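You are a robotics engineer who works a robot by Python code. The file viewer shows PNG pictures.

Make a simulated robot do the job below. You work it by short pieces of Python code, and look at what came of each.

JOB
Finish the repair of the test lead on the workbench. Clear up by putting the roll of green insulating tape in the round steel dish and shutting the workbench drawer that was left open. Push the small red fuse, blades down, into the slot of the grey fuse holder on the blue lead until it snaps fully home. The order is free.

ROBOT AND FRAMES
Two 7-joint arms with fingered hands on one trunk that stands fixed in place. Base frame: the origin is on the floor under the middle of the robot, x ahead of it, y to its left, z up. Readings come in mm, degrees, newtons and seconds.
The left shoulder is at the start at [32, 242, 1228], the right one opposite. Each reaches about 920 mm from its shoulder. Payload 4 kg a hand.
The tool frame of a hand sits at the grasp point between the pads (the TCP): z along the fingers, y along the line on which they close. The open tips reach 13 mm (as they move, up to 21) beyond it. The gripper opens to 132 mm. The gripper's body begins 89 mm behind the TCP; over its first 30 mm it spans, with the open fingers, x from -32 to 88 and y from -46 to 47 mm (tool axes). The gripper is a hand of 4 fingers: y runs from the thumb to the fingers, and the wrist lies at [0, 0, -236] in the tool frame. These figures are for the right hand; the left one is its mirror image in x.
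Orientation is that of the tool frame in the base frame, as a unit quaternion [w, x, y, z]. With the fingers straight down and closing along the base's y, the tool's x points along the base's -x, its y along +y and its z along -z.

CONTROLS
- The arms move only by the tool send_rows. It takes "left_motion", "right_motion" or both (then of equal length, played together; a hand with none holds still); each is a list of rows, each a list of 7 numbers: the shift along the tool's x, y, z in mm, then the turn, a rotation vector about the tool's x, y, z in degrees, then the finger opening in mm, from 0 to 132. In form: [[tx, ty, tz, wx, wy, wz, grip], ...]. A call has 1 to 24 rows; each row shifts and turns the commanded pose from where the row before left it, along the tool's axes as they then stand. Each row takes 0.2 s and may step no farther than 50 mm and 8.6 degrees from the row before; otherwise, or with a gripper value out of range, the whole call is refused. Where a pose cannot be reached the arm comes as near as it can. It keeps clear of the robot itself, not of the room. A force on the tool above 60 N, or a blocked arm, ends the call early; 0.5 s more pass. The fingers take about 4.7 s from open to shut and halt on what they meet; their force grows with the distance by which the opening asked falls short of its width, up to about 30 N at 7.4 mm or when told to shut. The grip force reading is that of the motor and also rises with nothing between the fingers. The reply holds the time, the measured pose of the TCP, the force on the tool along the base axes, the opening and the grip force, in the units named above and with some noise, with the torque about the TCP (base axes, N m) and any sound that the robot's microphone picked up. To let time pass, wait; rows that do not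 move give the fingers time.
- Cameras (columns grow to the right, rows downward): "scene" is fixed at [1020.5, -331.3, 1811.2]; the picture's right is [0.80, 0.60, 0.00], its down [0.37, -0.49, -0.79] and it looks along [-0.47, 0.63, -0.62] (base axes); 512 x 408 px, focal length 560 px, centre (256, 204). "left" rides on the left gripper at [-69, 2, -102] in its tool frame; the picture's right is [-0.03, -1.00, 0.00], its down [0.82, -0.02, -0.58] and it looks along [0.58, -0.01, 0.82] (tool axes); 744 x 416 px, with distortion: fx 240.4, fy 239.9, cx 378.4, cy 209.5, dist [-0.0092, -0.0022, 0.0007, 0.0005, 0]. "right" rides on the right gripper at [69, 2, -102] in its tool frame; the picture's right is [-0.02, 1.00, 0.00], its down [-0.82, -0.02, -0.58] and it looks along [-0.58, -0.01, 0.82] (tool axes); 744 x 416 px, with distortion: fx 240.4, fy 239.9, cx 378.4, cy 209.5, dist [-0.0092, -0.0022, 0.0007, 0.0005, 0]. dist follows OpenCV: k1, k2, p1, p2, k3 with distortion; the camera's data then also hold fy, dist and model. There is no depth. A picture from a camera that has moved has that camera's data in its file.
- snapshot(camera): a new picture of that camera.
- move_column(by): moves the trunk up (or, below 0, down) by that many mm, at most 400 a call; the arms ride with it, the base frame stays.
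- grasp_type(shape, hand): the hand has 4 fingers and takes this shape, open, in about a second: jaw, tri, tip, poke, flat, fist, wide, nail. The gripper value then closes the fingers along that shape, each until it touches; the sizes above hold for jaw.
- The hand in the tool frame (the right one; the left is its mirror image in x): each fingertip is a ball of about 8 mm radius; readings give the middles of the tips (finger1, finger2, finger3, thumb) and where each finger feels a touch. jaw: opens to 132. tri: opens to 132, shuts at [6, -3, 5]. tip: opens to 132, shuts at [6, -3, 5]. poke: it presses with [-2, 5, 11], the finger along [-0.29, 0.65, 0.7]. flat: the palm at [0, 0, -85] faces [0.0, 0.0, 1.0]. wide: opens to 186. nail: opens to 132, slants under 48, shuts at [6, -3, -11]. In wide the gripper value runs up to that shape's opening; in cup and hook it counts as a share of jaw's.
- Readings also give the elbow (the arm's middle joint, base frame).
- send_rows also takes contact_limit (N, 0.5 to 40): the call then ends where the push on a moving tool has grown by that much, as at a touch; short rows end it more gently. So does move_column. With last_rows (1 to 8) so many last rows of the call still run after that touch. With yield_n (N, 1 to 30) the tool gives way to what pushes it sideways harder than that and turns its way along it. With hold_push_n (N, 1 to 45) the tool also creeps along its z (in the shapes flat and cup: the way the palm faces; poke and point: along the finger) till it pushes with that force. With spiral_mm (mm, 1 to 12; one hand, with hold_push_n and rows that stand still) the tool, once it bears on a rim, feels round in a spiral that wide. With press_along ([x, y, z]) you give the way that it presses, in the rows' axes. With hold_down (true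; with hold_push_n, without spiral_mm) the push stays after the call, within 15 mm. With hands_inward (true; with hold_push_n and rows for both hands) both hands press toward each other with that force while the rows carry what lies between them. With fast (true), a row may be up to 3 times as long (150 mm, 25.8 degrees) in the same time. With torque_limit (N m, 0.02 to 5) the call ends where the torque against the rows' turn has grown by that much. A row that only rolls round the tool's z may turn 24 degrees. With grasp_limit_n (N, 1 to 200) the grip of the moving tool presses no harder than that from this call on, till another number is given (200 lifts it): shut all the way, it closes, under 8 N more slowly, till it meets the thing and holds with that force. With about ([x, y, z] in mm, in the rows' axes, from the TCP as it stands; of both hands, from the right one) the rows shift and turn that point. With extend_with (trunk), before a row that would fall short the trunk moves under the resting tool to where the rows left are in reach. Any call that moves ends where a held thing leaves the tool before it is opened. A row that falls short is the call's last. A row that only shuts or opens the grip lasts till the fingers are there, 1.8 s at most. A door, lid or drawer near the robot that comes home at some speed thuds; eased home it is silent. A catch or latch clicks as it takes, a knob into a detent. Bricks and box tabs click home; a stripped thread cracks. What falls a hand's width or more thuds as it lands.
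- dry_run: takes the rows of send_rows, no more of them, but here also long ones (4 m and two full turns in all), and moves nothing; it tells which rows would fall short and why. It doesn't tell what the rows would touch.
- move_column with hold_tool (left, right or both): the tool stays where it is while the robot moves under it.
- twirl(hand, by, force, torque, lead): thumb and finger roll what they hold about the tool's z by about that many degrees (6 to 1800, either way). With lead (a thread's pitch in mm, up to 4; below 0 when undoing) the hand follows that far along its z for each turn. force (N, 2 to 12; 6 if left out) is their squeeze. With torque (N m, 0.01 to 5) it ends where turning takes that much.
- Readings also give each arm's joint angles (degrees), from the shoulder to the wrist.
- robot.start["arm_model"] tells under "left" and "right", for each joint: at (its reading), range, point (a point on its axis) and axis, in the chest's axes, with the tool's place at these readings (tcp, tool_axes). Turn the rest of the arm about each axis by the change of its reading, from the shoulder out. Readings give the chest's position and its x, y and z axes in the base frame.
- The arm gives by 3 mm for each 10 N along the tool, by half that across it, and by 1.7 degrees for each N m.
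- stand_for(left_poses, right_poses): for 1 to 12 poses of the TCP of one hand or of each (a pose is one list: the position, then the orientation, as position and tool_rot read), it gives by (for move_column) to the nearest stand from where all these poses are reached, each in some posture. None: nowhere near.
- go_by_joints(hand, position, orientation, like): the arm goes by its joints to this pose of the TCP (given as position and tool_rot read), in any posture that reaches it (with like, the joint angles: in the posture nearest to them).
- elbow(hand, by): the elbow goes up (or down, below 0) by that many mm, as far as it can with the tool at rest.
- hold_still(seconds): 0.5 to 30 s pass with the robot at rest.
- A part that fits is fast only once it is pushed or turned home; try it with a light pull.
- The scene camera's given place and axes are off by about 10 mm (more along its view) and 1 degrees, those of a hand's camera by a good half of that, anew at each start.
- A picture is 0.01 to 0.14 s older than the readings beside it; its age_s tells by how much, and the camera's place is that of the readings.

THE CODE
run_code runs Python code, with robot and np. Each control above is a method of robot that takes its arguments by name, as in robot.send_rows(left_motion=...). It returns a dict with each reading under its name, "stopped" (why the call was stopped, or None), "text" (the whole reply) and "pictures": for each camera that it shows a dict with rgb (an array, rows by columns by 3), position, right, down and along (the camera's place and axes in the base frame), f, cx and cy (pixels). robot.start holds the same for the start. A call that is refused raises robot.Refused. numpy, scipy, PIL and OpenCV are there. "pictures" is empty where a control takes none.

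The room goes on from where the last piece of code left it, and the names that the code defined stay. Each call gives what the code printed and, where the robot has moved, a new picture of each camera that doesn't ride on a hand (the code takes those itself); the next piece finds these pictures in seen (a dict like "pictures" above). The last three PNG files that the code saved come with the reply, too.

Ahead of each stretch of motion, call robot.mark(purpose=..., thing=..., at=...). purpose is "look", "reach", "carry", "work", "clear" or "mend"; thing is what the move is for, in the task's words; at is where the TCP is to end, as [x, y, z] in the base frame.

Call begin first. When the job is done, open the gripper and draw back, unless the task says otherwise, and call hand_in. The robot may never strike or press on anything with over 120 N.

Request:
begin()

```text
The code runs in /workdir/runs/start0.
t: 0.0
left_position: [320.5, 427.4, 1163.7]
left_tool_rot: [0.0, 0.0, 1.0, 0.0]
left_wrist_force: [0.4, 0.8, -0.3]
left_torque: [0.03, -0.02, -0.01]
left_grip_width: 131.9
left_finger_force: 0.0
left_shape: jaw
left_fingertips: [[-17.9, 74.2, 4.8], [18.7, 74.0, 5.0], [18.5, -74.0, 4.7], [-18.0, -74.0, 4.7]]
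left_joint angles: [10.1, 100.5, 17.8, 122.1, -67.0, 105.2, -53.9]
left_elbow: [52.3, 587.0, 1302.0]
right_position: [469.6, 38.0, 1207.5]
right_tool_rot: [0.0, 0.0, 1.0, 0.0]
right_wrist_force: [0.3, 0.3, 0.3]
right_torque: [0.0, -0.01, -0.02]
right_grip_width: 132.0
right_finger_force: 0.1
right_shape: jaw
right_fingertips: [[18.5, 73.9, 4.6], [-16.9, 74.3, 5.2], [-17.7, -73.9, 5.4], [17.6, -73.3, 4.7]]
right_joint angles: [103.0, 4.8, -66.9, 79.4, 96.5, -115.2, -11.9]
right_elbow: [380.7, -246.9, 1304.8]
trunk travel left (down, up): [-455.0, 301.0]
chest position: [13.0, 0.4, 1228.2]
chest axes: [[0.9989, 0.0, -0.0459], [0.0, 1.0, -0.0001], [0.0459, 0.0001, 0.9989]]
at 0 s; pictures: scene
```

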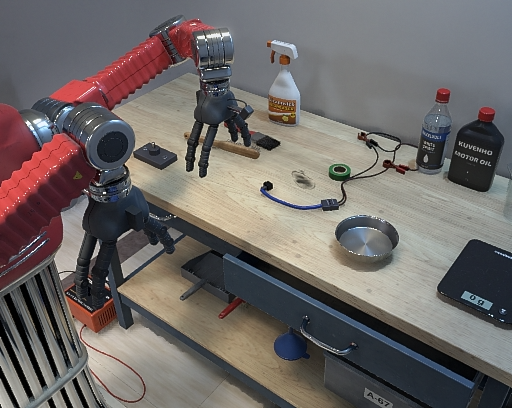

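```python
from PIL import Image
import json
def save(p,name,scale=1,crop=None):
    im=Image.fromarray(np.asarray(p['rgb']).astype('uint8'))
    if crop: im=im.crop(crop)
    if scale!=1: im=im.resize((int(im.width*scale),int(im.height*scale)),Image.LANCZOS)
    im.save(name)
print({k:(v if k not in('pictures',) else list(v.keys())) for k,v in robot.start.items()})
S=robot.snapshot(camera='scene')
print(S.keys())
ps=S['pictures']['scene']
print({k:v for k,v in ps.items() if k!='rgb'})
pl=robot.snapshot(camera='left')['pictures']['left']
pr=robot.snapshot(camera='right')['pictures']['right']
print({k:v for k,v in pl.items() if k!='rgb'})
print({k:v for k,v in pr.items() if k!='rgb'})
save(ps,'s.png',3);save(pl,'l.png',2);save(pr,'r.png',2)
```

```text
{'stopped': None, 'text': 't: 0.0\nleft_position: [320.5, 427.4, 1163.7]\nleft_tool_rot: [0.0, 0.0, 1.0, 0.0]\nleft_wrist_force: [0.4, 0.8, -0.3]\nleft_torque: [0.03, -0.02, -0.01]\nleft_grip_width: 131.9\nleft_finger_force: 0.0\nleft_shape: jaw\nleft_fingertips: [[-17.9, 74.2, 4.8], [18.7, 74.0, 5.0], [18.5, -74.0, 4.7], [-18.0, -74.0, 4.7]]\nleft_joint angles: [10.1, 100.5, 17.8, 122.1, -67.0, 105.2, -53.9]\nleft_elbow: [52.3, 587.0, 1302.0]\nright_position: [469.6, 38.0, 1207.5]\nright_tool_rot: [0.0, 0.0, 1.0, 0.0]\nright_wrist_force: [0.3, 0.3, 0.3]\nright_torque: [0.0, -0.01, -0.02]\nright_grip_width: 132.0\nright_finger_force: 0.1\nright_shape: jaw\nright_fingertips: [[18.5, 73.9, 4.6], [-16.9, 74.3, 5.2], [-17.7, -73.9, 5.4], [17.6, -73.3, 4.7]]\nright_joint angles: [103.0, 4.8, -66.9, 79.4, 96.5, -115.2, -11.9]\nright_elbow: [380.7, -246.9, 1304.8]\ntrunk travel left (down, up): [-455.0, 301.0]\nchest position: [13.0, 0.4, 1228.2]\nchest axes: [[0.9989, 0.0, -0.0459], [0.0, 1.0, -0.0001], [0.0459, 0.0001, 0.9989]]',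 't': 0.0, 'left_position': [320.5, 427.4, 1163.7], 'left_tool_rot': [0.0, 0.0, 1.0, 0.0], 'left_wrist_force': [0.4, 0.8, -0.3], 'left_torque': [0.03, -0.02, -0.01], 'left_grip_width': 131.9, 'left_finger_force': 0.0, 'left_shape': 'jaw', 'left_fingertips': [[-17.9, 74.2, 4.8], [18.7, 74.0, 5.0], [18.5, -74.0, 4.7], [-18.0, -74.0, 4.7]], 'left_joint angles': [10.1, 100.5, 17.8, 122.1, -67.0, 105.2, -53.9], 'left_elbow': [52.3, 587.0, 1302.0], 'right_position': [469.6, 38.0, 1207.5], 'right_tool_rot': [0.0, 0.0, 1.0, 0.0], 'right_wrist_force': [0.3, 0.3, 0.3], 'right_torque': [0.0, -0.01, -0.02], 'right_grip_width': 132.0, 'right_finger_force': 0.1, 'right_shape': 'jaw', 'right_fingertips': [[18.5, 73.9, 4.6], [-16.9, 74.3, 5.2], [-17.7, -73.9, 5.4], [17.6, -73.3, 4.7]], 'right_joint angles': [103.0, 4.8, -66.9, 79.4, 96.5, -115.2, -11.9], 'right_elbow': [380.7, -246.9, 1304.8], 'trunk travel left (down, up)': [-455.0, 301.0], 'chest position': [13.0, 0.4, 1228.2], 'chest axes': [[0.9989, 0.0, -0.0459], [0.0, 1.0, -0.0001], [0.0459, 0.0001, 0.9989]], 'pictures': ['scene', 'right', 'left'], 'arm_model': {'left': {'at': [10.09, 100.51, 17.77, 122.07, -66.99, 105.16, -53.86], 'range': [[-66.0, 170.0], [-23.0, 147.0], [-147.0, 147.0], [2.0, 144.0], [-164.0, 164.0], [-115.0, 115.0], [-172.0, 172.0]], 'point': [[19.1, 170.3, 1.5], [19.1, 242.3, 1.5], [15.7, 346.6, 20.6], [35.0, 588.3, 79.3], [128.7, 553.6, 122.6], [298.9, 427.2, 188.5], [301.4, 427.2, 133.5]], 'axis': [[0.0, -1.0, -0.0001], [0.9844, 0.0, 0.1758], [0.0321, -0.9832, -0.1797], [0.4651, 0.1738, -0.868], [-0.7667, 0.5692, -0.2969], [0.5891, 0.8076, 0.0272], [-0.0459, -0.0001, 0.9989]], 'slides': [False, False, False, False, False, False, False], 'tcp': [309.7, 427.3, -47.6], 'tool_axes': [[-0.9989, 0.0, -0.0459], [0.0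, 1.0, 0.0001], [0.0459, 0.0001, -0.9989]]}, 'right': {'at': [102.97, 4.78, -66.91, 79.39, 96.51, -115.2, -11.86], 'range': [[-66.0, 170.0], [-23.0, 147.0], [-147.0, 147.0], [2.0, 144.0], [-164.0, 164.0], [-115.0, 115.0], [-172.0, 172.0]], 'point': [[19.1, -170.5, 1.5], [19.1, -242.5, 1.5], [122.1, -251.3, 25.3], [362.0, -243.7, 93.1], [408.8, -158.9, 142.9], [445.5, 37.7, 239.2], [448.0, 37.7, 184.3]], 'axis': [[0.0, -1.0, -0.0001], [0.2251, 0.0001, -0.9743], [0.971, -0.0834, 0.2243], [-0.2389, -0.3908, 0.8889], [0.1654, 0.8857, 0.4338], [0.9778, -0.2048, 0.0452], [0.0462, -0.0001, -0.9989]], 'slides': [False, False, False, False, False, False, False], 'tcp': [456.4, 37.7, 3.1], 'tool_axes': [[-0.9989, -0.0008, -0.0462], [-0.0008, 1.0, -0.0001], [0.0462, -0.0001, -0.9989]]}}}
dict_keys(['stopped', 'text', 'taken', 'pictures'])
{'position': array([1020.5, -331.3, 1811.2]), 'right': array([0.799 , 0.6013, 0.    ]), 'down': array([ 0.3709, -0.4928, -0.7871]), 'along': array([-0.4733,  0.6289, -0.6168]), 'f': 560.5, 'cx': 256.0, 'cy': 204.0, 'age_s': 0.1}
{'position': array([ 390.3,  429.9, 1265.3]), 'right': array([ 2.540e-02, -9.997e-01,  9.000e-04]), 'down': array([-0.816 , -0.0203,  0.5777]), 'along': array([-0.5775, -0.0154, -0.8163]), 'f': 240.4, 'cx': 378.4, 'cy': 209.5, 'fy': 239.9, 'dist': array([-0.0092, -0.0022,  0.0007,  0.0005,  0.    ]), 'model': 'radial', 'age_s': 0.101}
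{'position': array([ 399.7,   38.2, 1310.1]), 'right': array([2.560e-02, 9.997e-01, 1.000e-04]), 'down': array([ 0.817 , -0.0209,  0.5763]), 'along': array([ 0.5761, -0.0147, -0.8173]), 'f': 240.4, 'cx': 378.4, 'cy': 209.5, 'fy': 239.9, 'dist': array([-0.0092, -0.0022,  0.0007,  0.0005,  0.    ]), 'model': 'radial', 'age_s': 0.109}
at 0 s; pictures: s.png, l.png, r.png
```

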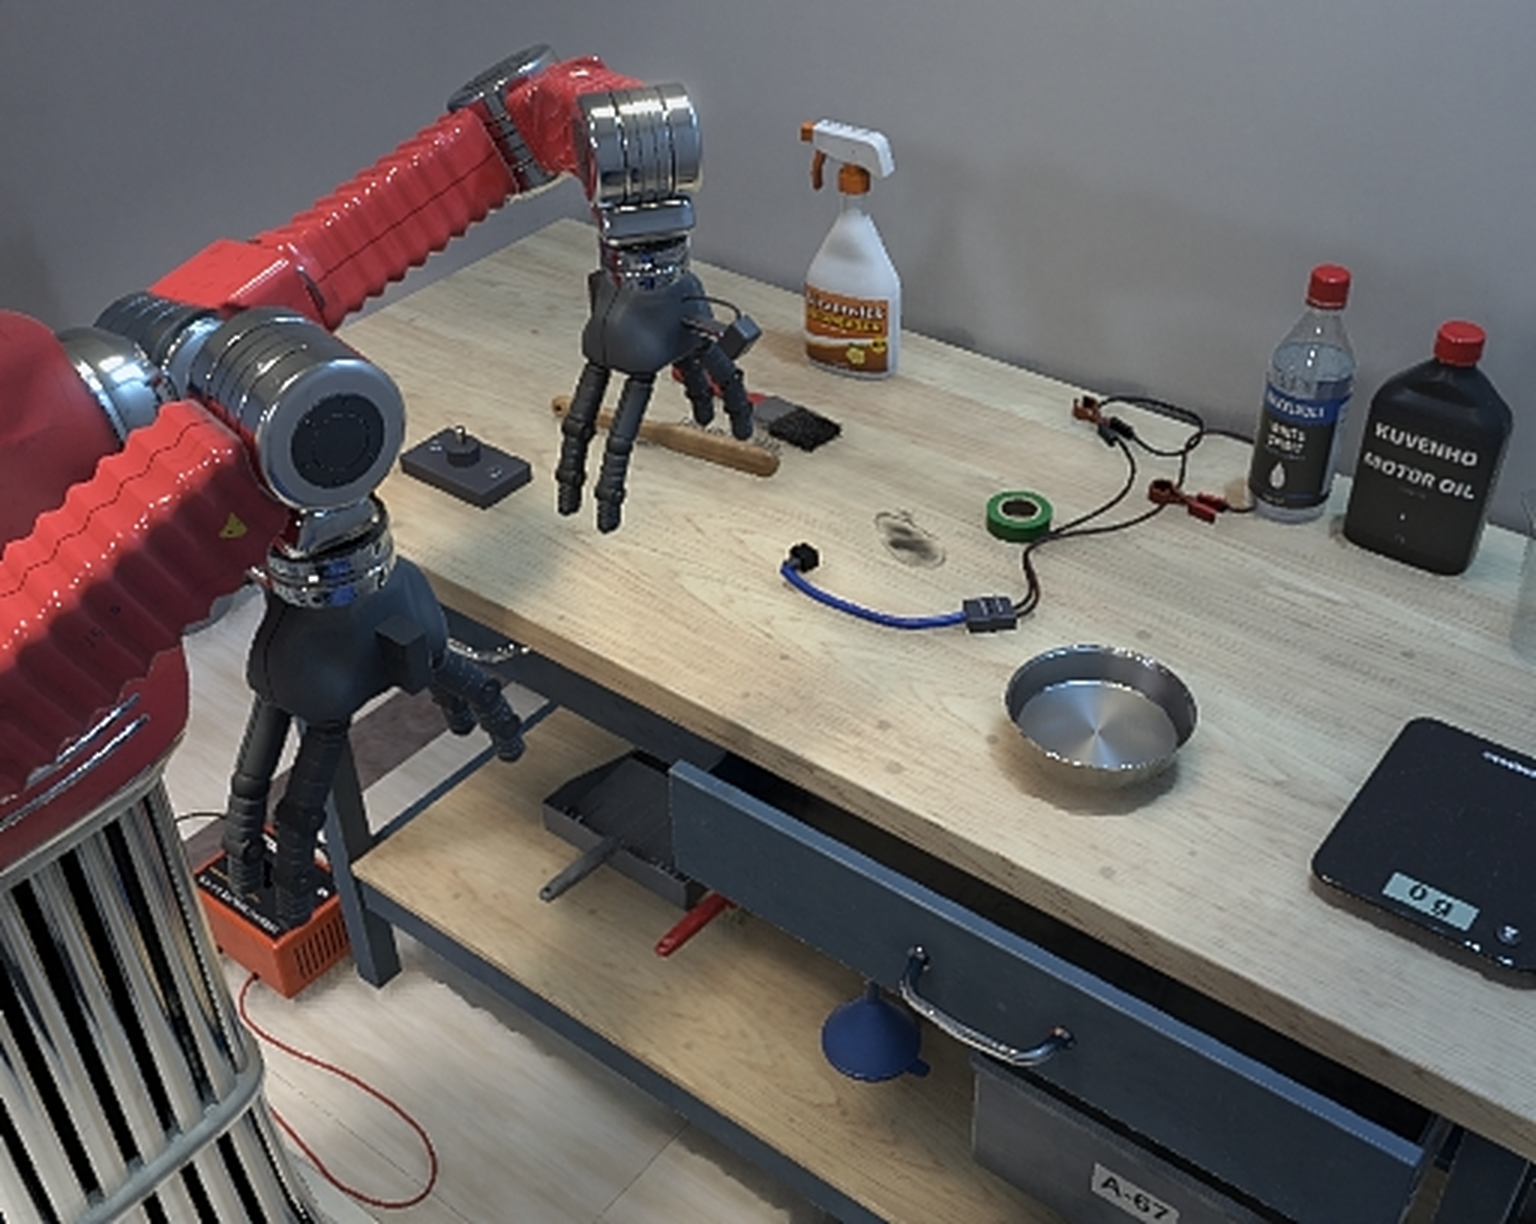

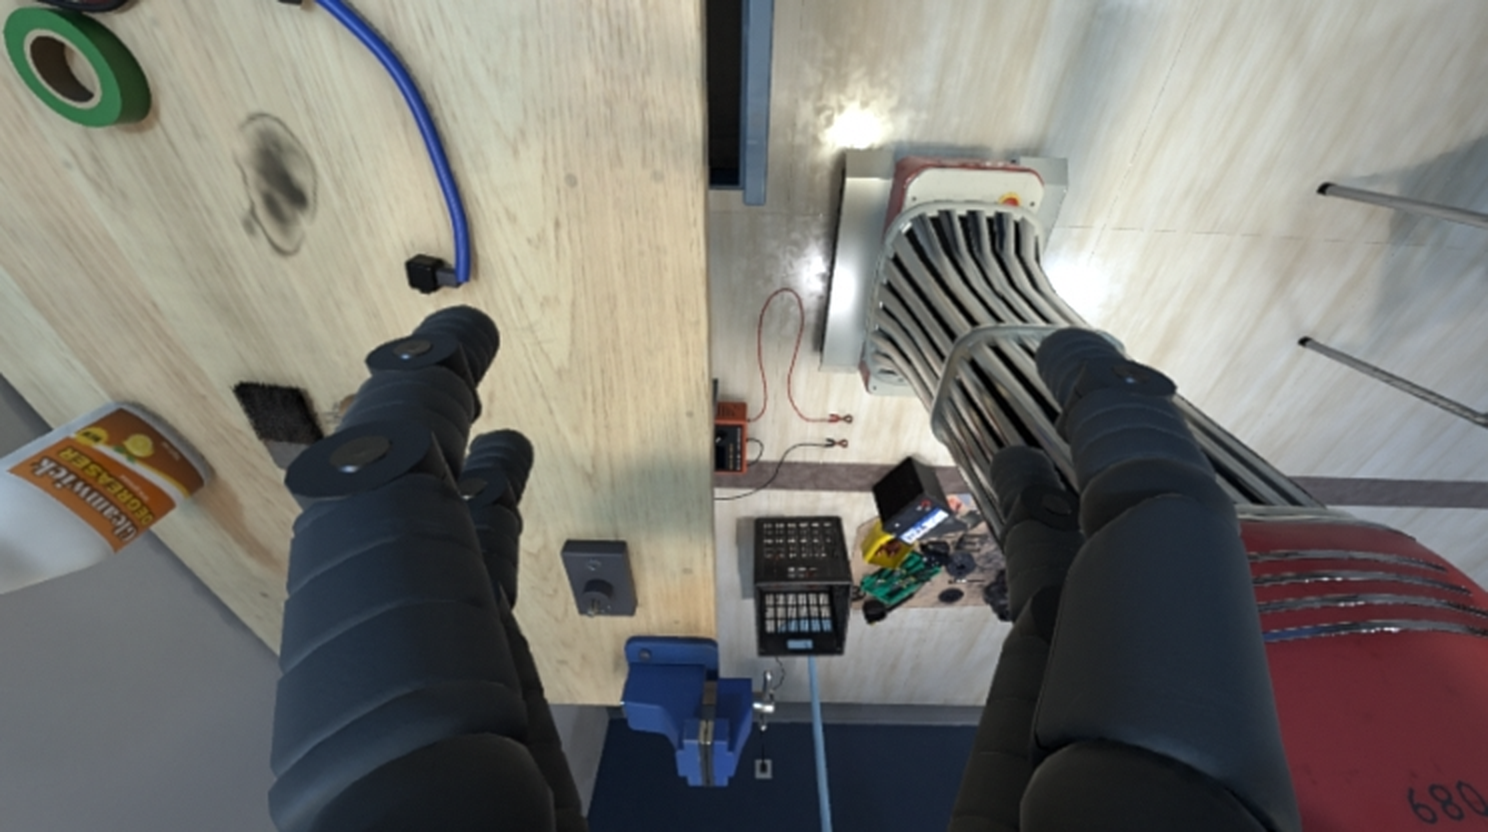

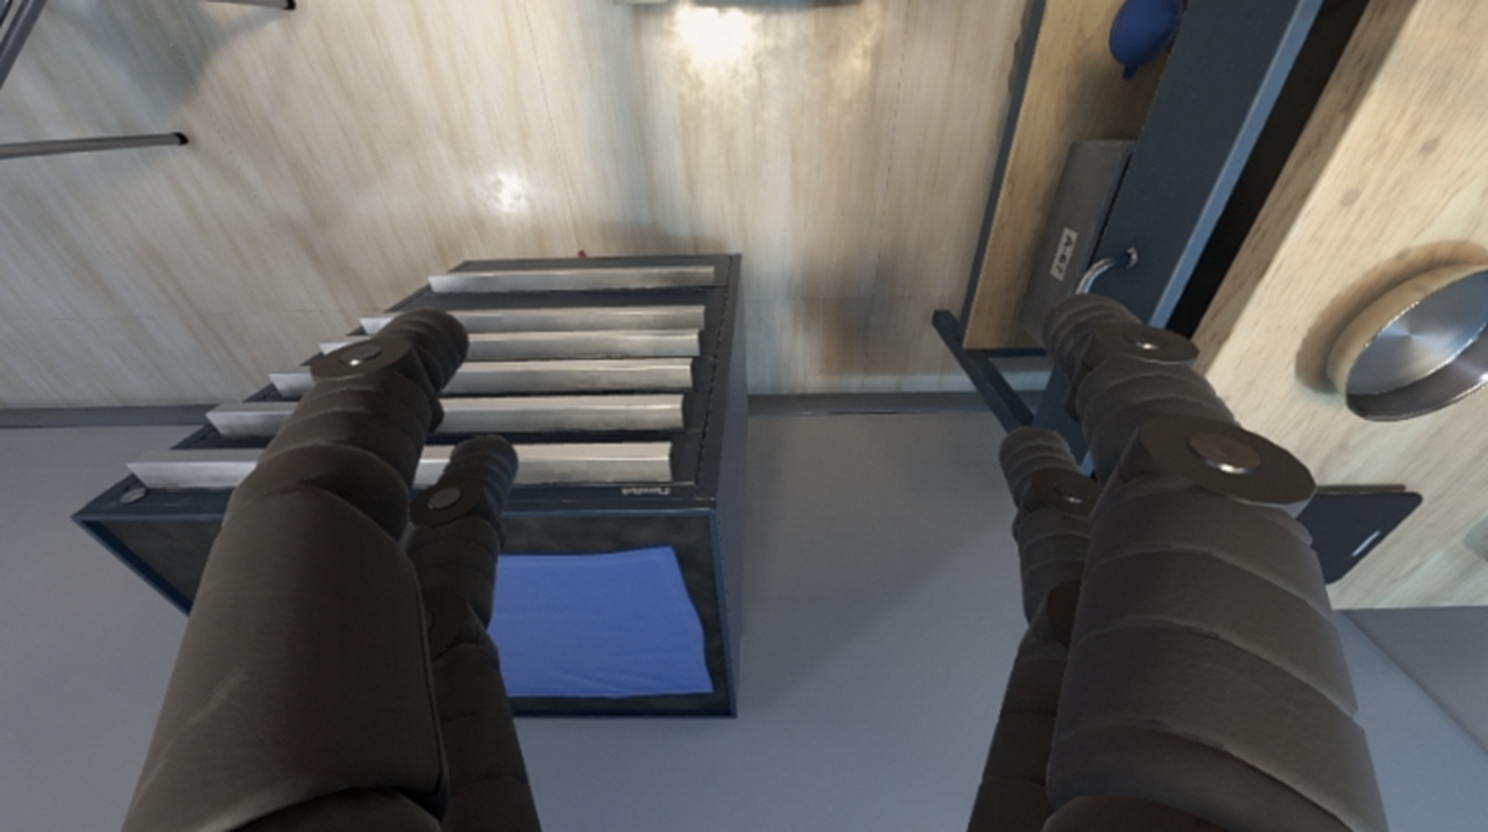

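```python
def avg(cam,n=8):
    ps=[robot.snapshot(camera=cam)['pictures'][cam] for _ in range(n)]
    p=dict(ps[-1]); p['rgb']=np.mean([np.asarray(q['rgb']).astype(float) for q in ps],axis=0)
    return p
ps0=avg('scene');pl0=avg('left');pr0=avg('right')
save(ps0,'a.png',8,(240,120,420,230))
save(ps0,'b.png',8,(120,90,300,200))
save(pl0,'c.png',4,(0,0,380,260))
```

```text
at 0 s; pictures: a.png, b.png, c.png
```

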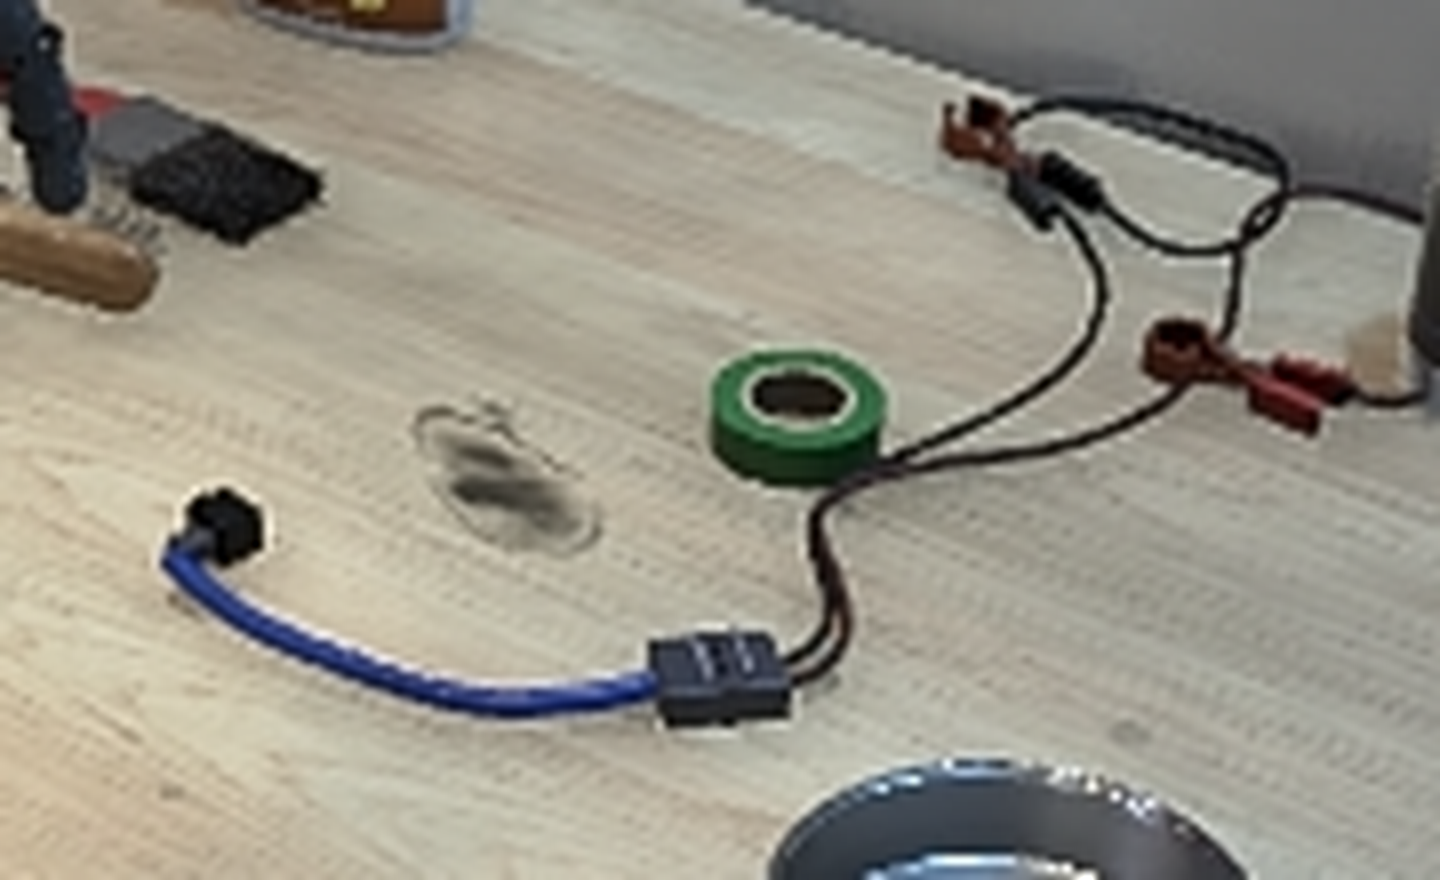

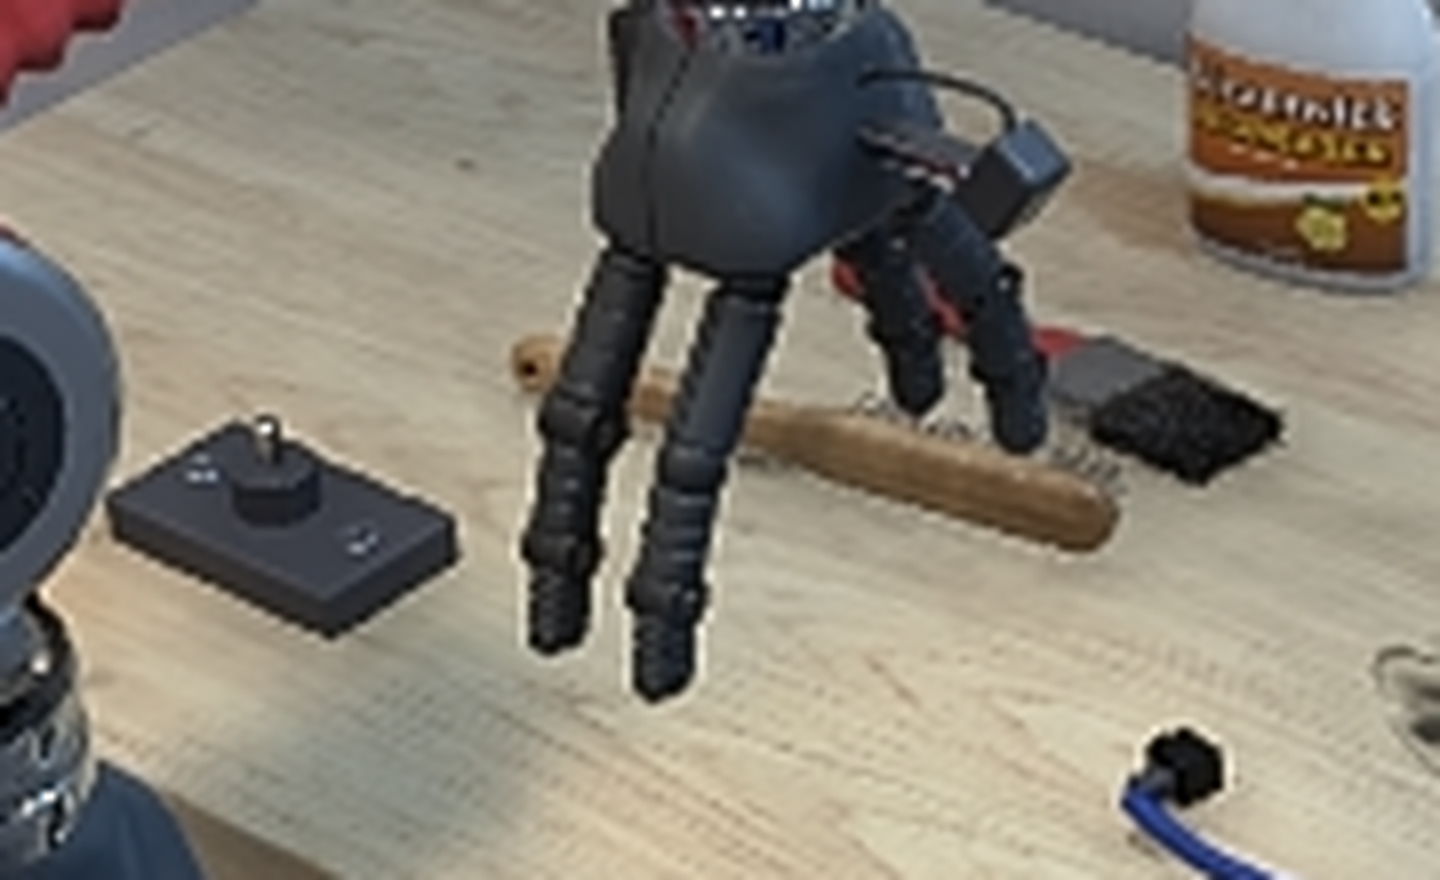

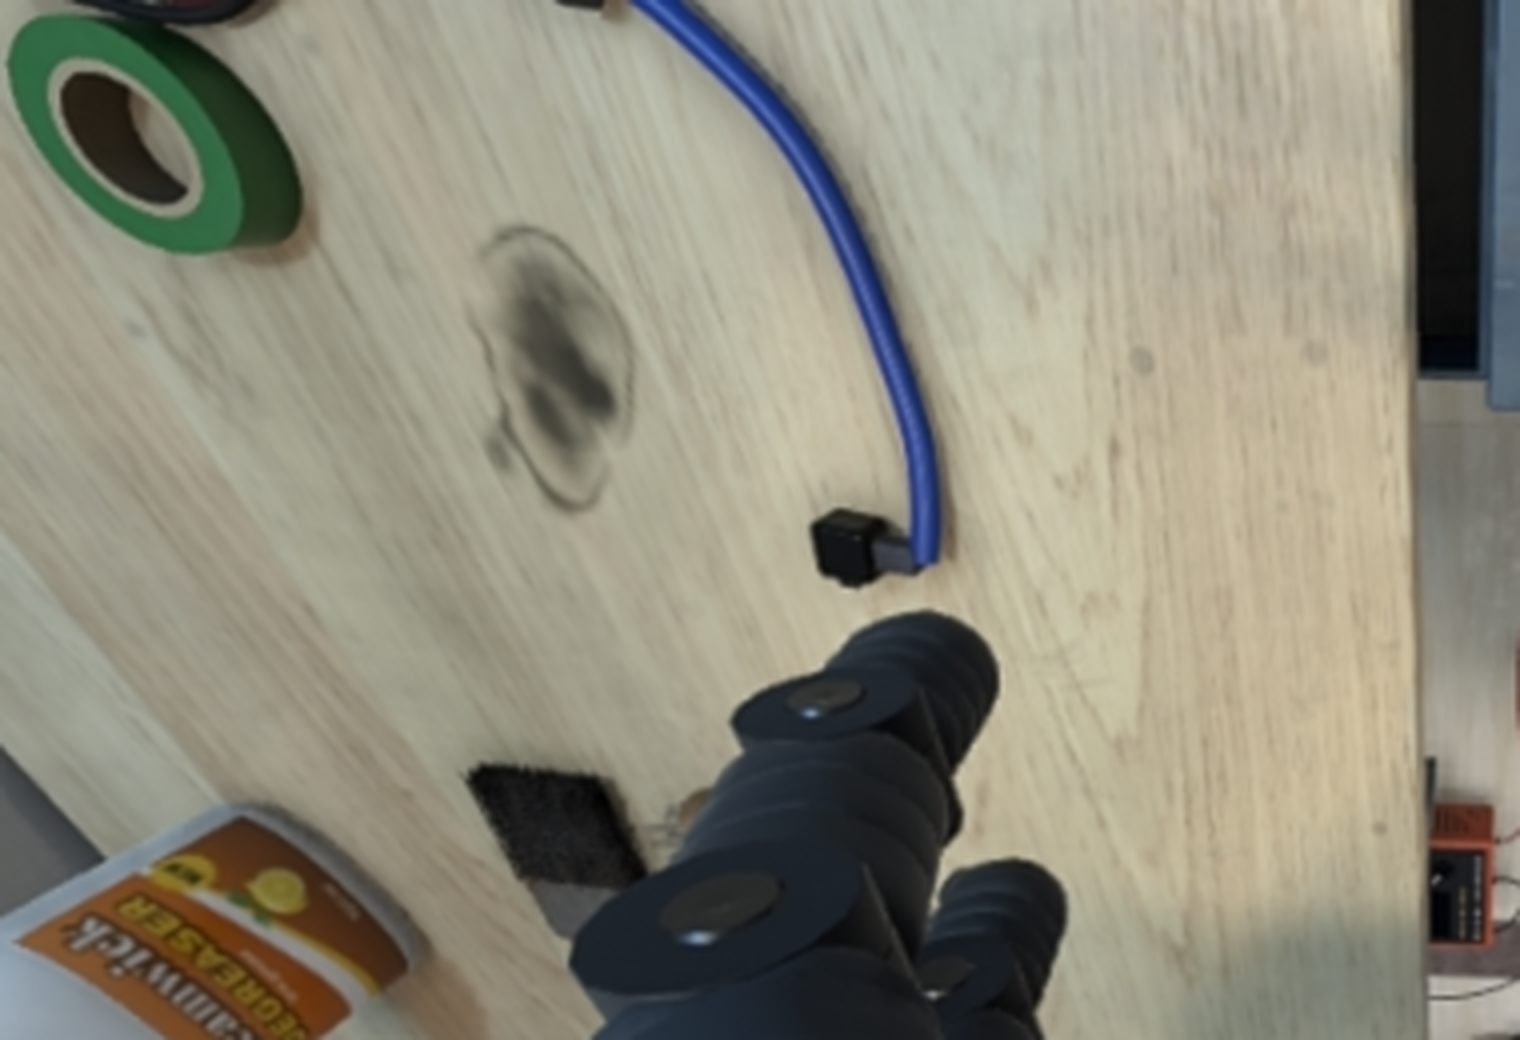

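```python
def bright(p,g=0.5):
    q=dict(p); q['rgb']=255*(np.asarray(p['rgb'])/255.)**g; return q
save(bright(ps0,0.6),'a.png',5,(210,190,512,408))
save(bright(pr0,0.6),'b.png',4,(460,0,744,330))
save(bright(pl0,0.7),'c.png',4,(200,180,520,416))
```

```text
at 0 s; pictures: a.png, b.png, c.png
```

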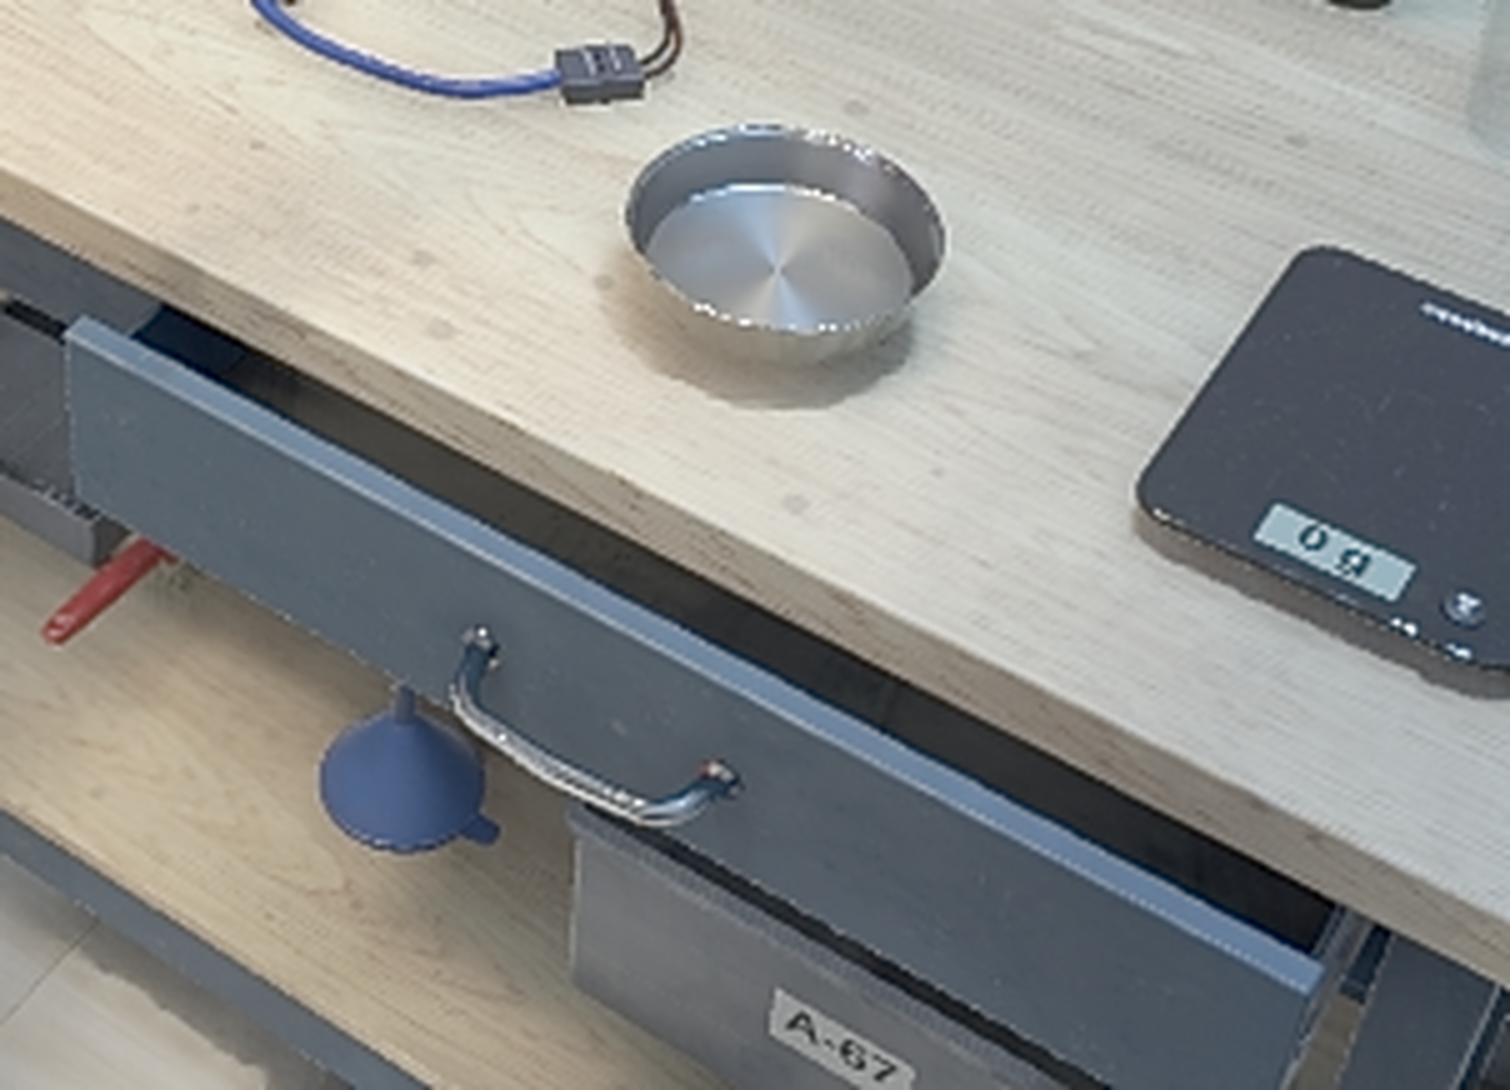

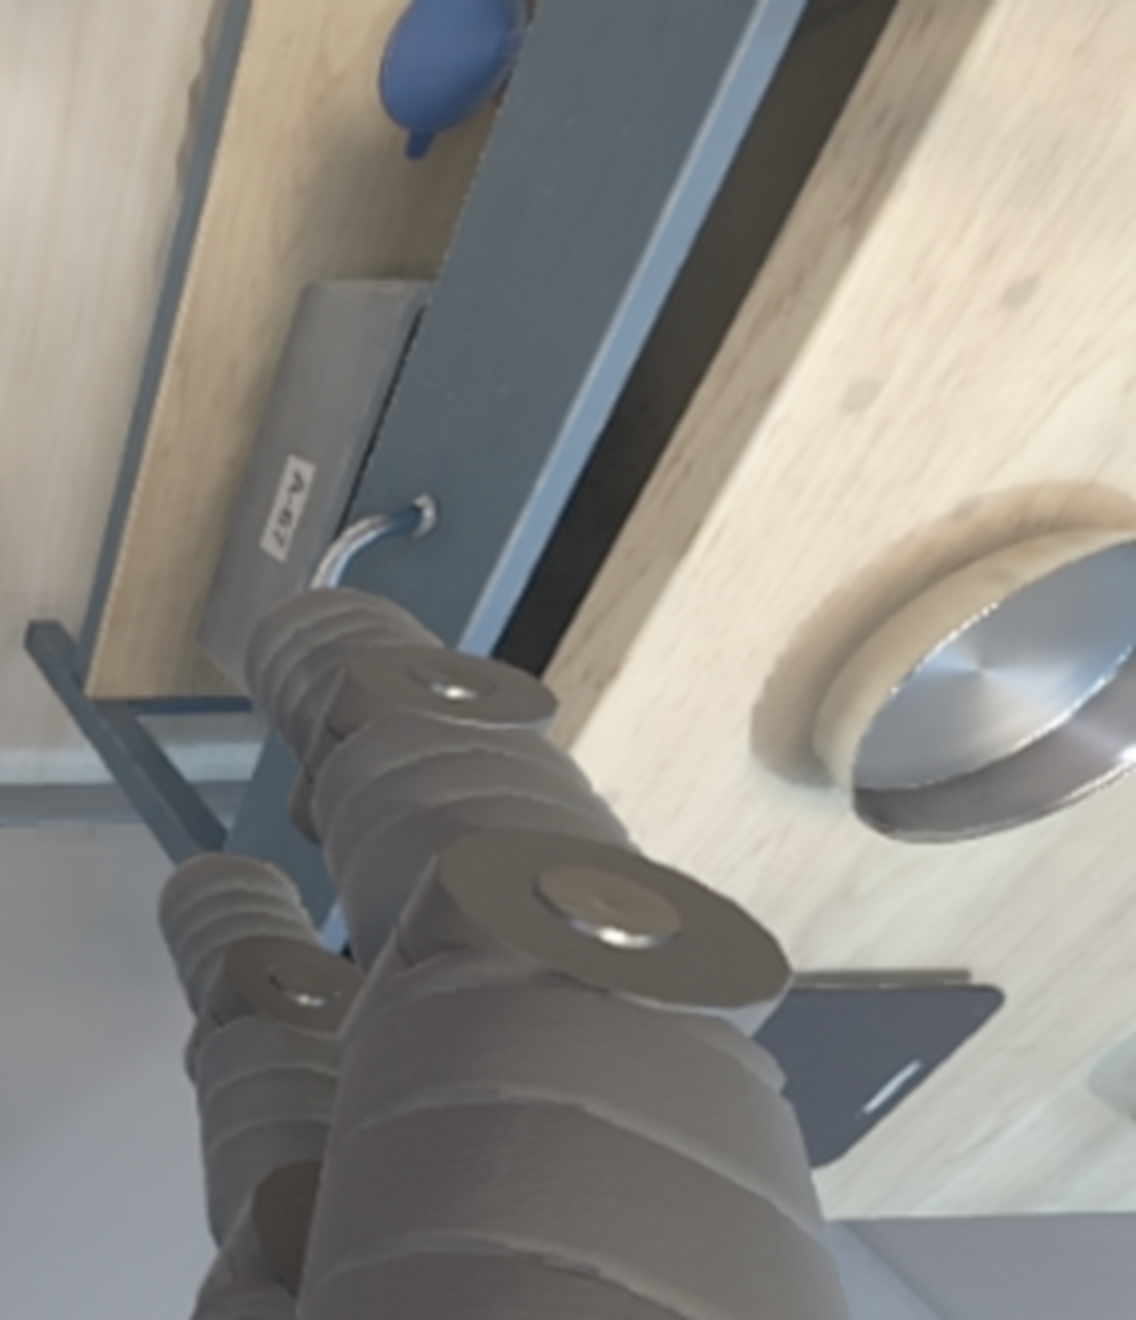

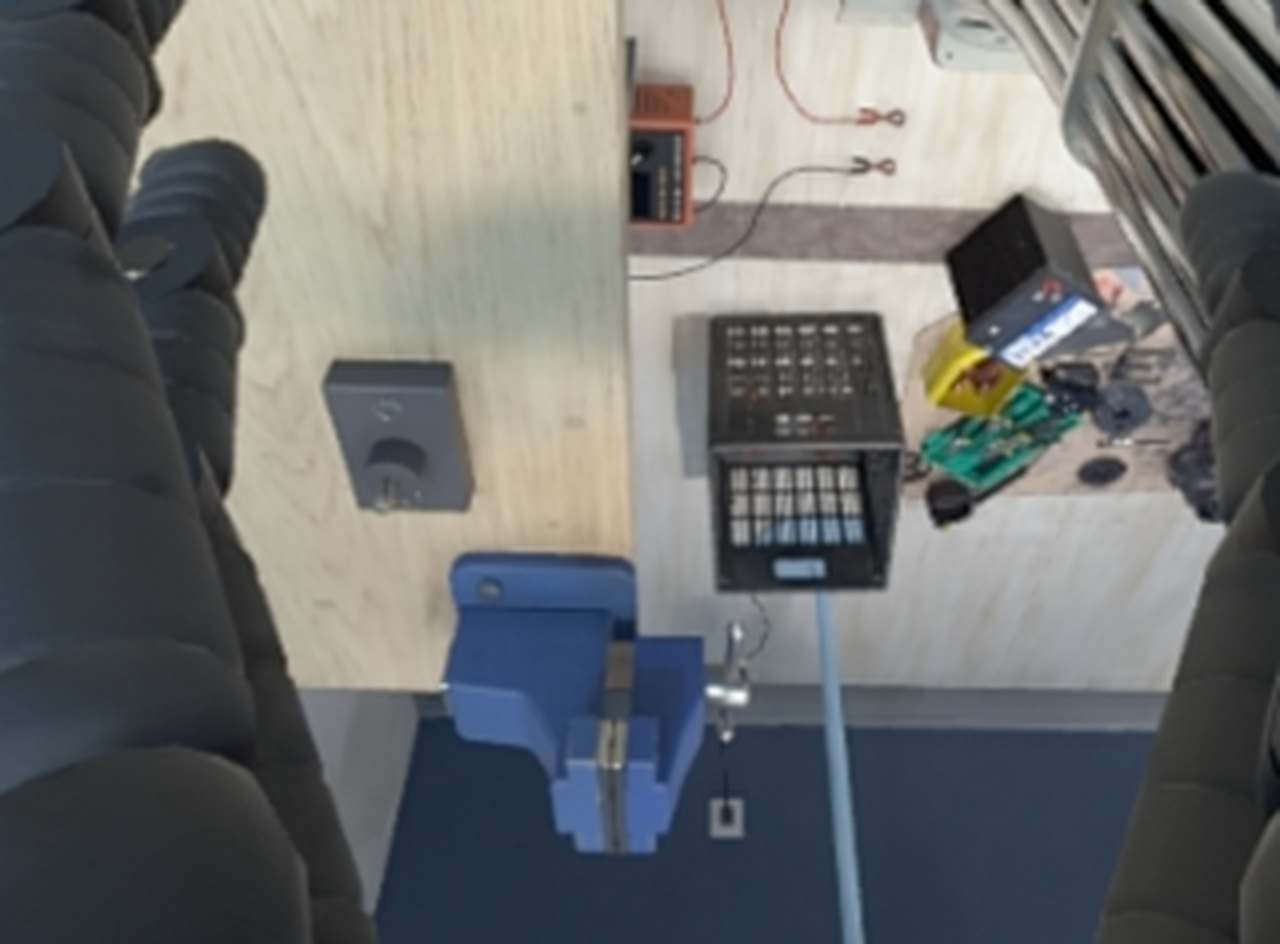

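```python
import cv2
from scipy.spatial.transform import Rotation as Rot
np.set_printoptions(precision=1,suppress=True)
def ray(p,u,v):
    if 'dist' in p:
        K=np.array([[p['f'],0,p['cx']],[0,p['fy'],p['cy']],[0,0,1.]])
        x,y=cv2.undistortPoints(np.array([[[u,v]]],float),K,np.array(p['dist'],float))[0,0]
    else: x,y=(u-p['cx'])/p['f'],(v-p['cy'])/p['f']
    d=x*np.array(p['right'])+y*np.array(p['down'])+np.array(p['along'])
    return np.array(p['position'],float),d/np.linalg.norm(d)
def onz(p,u,v,z):
    o,d=ray(p,u,v); return o+d*(z-o[2])/d[2]
def onax(p,u,v,ax,val):
    o,d=ray(p,u,v); return o+d*(val-o[ax])/d[ax]
def tri(*obs):
    A=np.zeros((3,3));b=np.zeros(3);rs=[]
    for p,u,v in obs:
        o,d=ray(p,u,v);M=np.eye(3)-np.outer(d,d);A+=M;b+=M@o;rs.append((o,M))
    X=np.linalg.solve(A,b)
    return X,[round(float(np.linalg.norm(M@(X-o))),1) for o,M in rs]
def proj(p,X):
    X=np.atleast_2d(X)-np.array(p['position'])
    c=np.stack([X@np.array(p['right']),X@np.array(p['down']),X@np.array(p['along'])],1)
    if 'dist' in p:
        K=np.array([[p['f'],0,p['cx']],[0,p['fy'],p['cy']],[0,0,1.]])
        return cv2.projectPoints(c,np.zeros(3),np.zeros(3),K,np.array(p['dist'],float))[0][:,0]
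    return np.stack([c[:,0]/c[:,2]*p['f']+p['cx'],c[:,1]/c[:,2]*p['f']+p['cy']],1)
print('tape top',tri((ps0,240+798/8,120+394/8),(pl0,125/4,136/4)))
print('blue end',tri((ps0,240+172/8,120+553/8),(pl0,927/4,562/4)))
print('black',tri((ps0,240+226/8,120+520/8),(pl0,845/4,547/4)))
print('stain',tri((ps0,240+505/8,120+480/8),(pl0,553/4,368/4)))
print('switch corner',tri((ps0,120+328/8,90+603/8),(pl0,200+455/4,180+385/4)))
print('switch corner2',tri((ps0,120+452/8,90+518/8),(pl0,200+325/4,180+385/4)))
print('drawer corner',tri((ps0,210+68/5,190+333/5),(pl0,765/2,204/2)))
print('dish ctr',tri((ps0,210+778/5,190+270/5),(pr0,460+980/4,680/4)))
print('handle L',tri((ps0,210+481/5,190+645/5),(pr0,460+425/4,513/4)))
print('spot',tri((ps0,210+440/5,190+328/5),(pr0,460+860/4,395/4)))
print('spot2',tri((ps0,210+421/5,190+258/5),(pr0,460+1016/4,293/4)))
```

```text
tape top (array([394.5, 911.7, 866.7]), [1.8, 1.8])
blue end (array([253.9, 689.1, 861.4]), [14.8, 14.8])
black (array([253.1, 728.5, 851.3]), [11.9, 11.9])
stain (array([316.3, 829.2, 837.7]), [6.4, 6.4])
switch corner (array([ 23.9, 543.2, 948.6]), [16.1, 16.1])
switch corner2 (array([ 28.4, 602.6, 954.3]), [15.6, 15.6])
drawer corner (array([323.4, 430.2, 842.5]), [18.1, 18.1])
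dish ctr (array([616.2, 657.3, 888.7]), [9.8, 9.8])
handle L (array([574.9, 466.6, 748. ]), [2.7, 2.7])
spot (array([491.8, 547.4, 858.7]), [7.6, 7.6])
spot2 (array([452.6, 588.5, 857. ]), [9.3, 9.3])
at 0 s; pictures: none, as the robot has not moved
```

```python
from PIL import ImageDraw
def q2R(q): return Rot.from_quat([q[1],q[2],q[3],q[0]]).as_matrix()
def R2q(R):
    q=Rot.from_matrix(R).as_quat(); return [float(q[3]),float(q[0]),float(q[1]),float(q[2])]
def view(p,name,crop,scale,pts=None,g=1.0,grid=0,lines=None):
    a=255*(np.clip(np.asarray(p['rgb']),0,255)/255.)**g
    im=Image.fromarray(a.astype('uint8')).crop(crop)
    im=im.resize((int(im.width*scale),int(im.height*scale)),Image.BICUBIC)
    d=ImageDraw.Draw(im)
    T=lambda u,v:((u-crop[0])*scale,(v-crop[1])*scale)
    if pts is not None:
        for u,v in pts:
            x,y=T(u,v); d.line([x-6,y,x+6,y],fill=(255,255,0));d.line([x,y-6,x,y+6],fill=(255,255,0))
    if lines is not None:
        for L in lines: d.line([T(u,v) for u,v in L],fill=(0,255,255))
    if grid:
        for u in range((crop[0]//grid+1)*grid,crop[2],grid):
            x,_=T(u,0); d.line([x,0,x,8],fill=(255,0,255)); d.text((x+2,8),str(u),fill=(255,0,255))
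        for v in range((crop[1]//grid+1)*grid,crop[3],grid):
            _,y=T(0,v); d.line([0,y,8,y],fill=(255,0,255)); d.text((10,y-4),str(v),fill=(255,0,255))
    im.save(name)
st=robot.start
def tips(r,h): return np.array(r[h+'_position'])+np.array(r[h+'_fingertips'])@q2R(r[h+'_tool_rot']).T
tl,tr=tips(st,'left'),tips(st,'right')
print(proj(ps0,tl),proj(ps0,tr),proj(pl0,tl),proj(pr0,tr))
view(ps0,'a.png',(170,100,270,190),12,proj(ps0,tl),0.6,10)
view(ps0,'b.png',(60,210,190,320),10,proj(ps0,tr),0.6,10)
view(pl0,'c.png',(170,130,600,280),3.5,proj(pl0,tl),0.6,20)
```

```text
[[236.2 136.7]
 [223.4 131.7]
 [178.4 160.7]
 [191.4 166.6]] [[141.6 233.9]
 [157.2 242.7]
 [ 84.9 297.7]
 [ 69.6 286.4]] [[227.4 167.1]
 [249.4 225.6]
 [506.4 230.6]
 [531.  173.9]] [[533.  165.7]
 [512.  222.2]
 [255.3 228.2]
 [233.3 174.3]]
at 0 s; pictures: a.png, b.png, c.png
```

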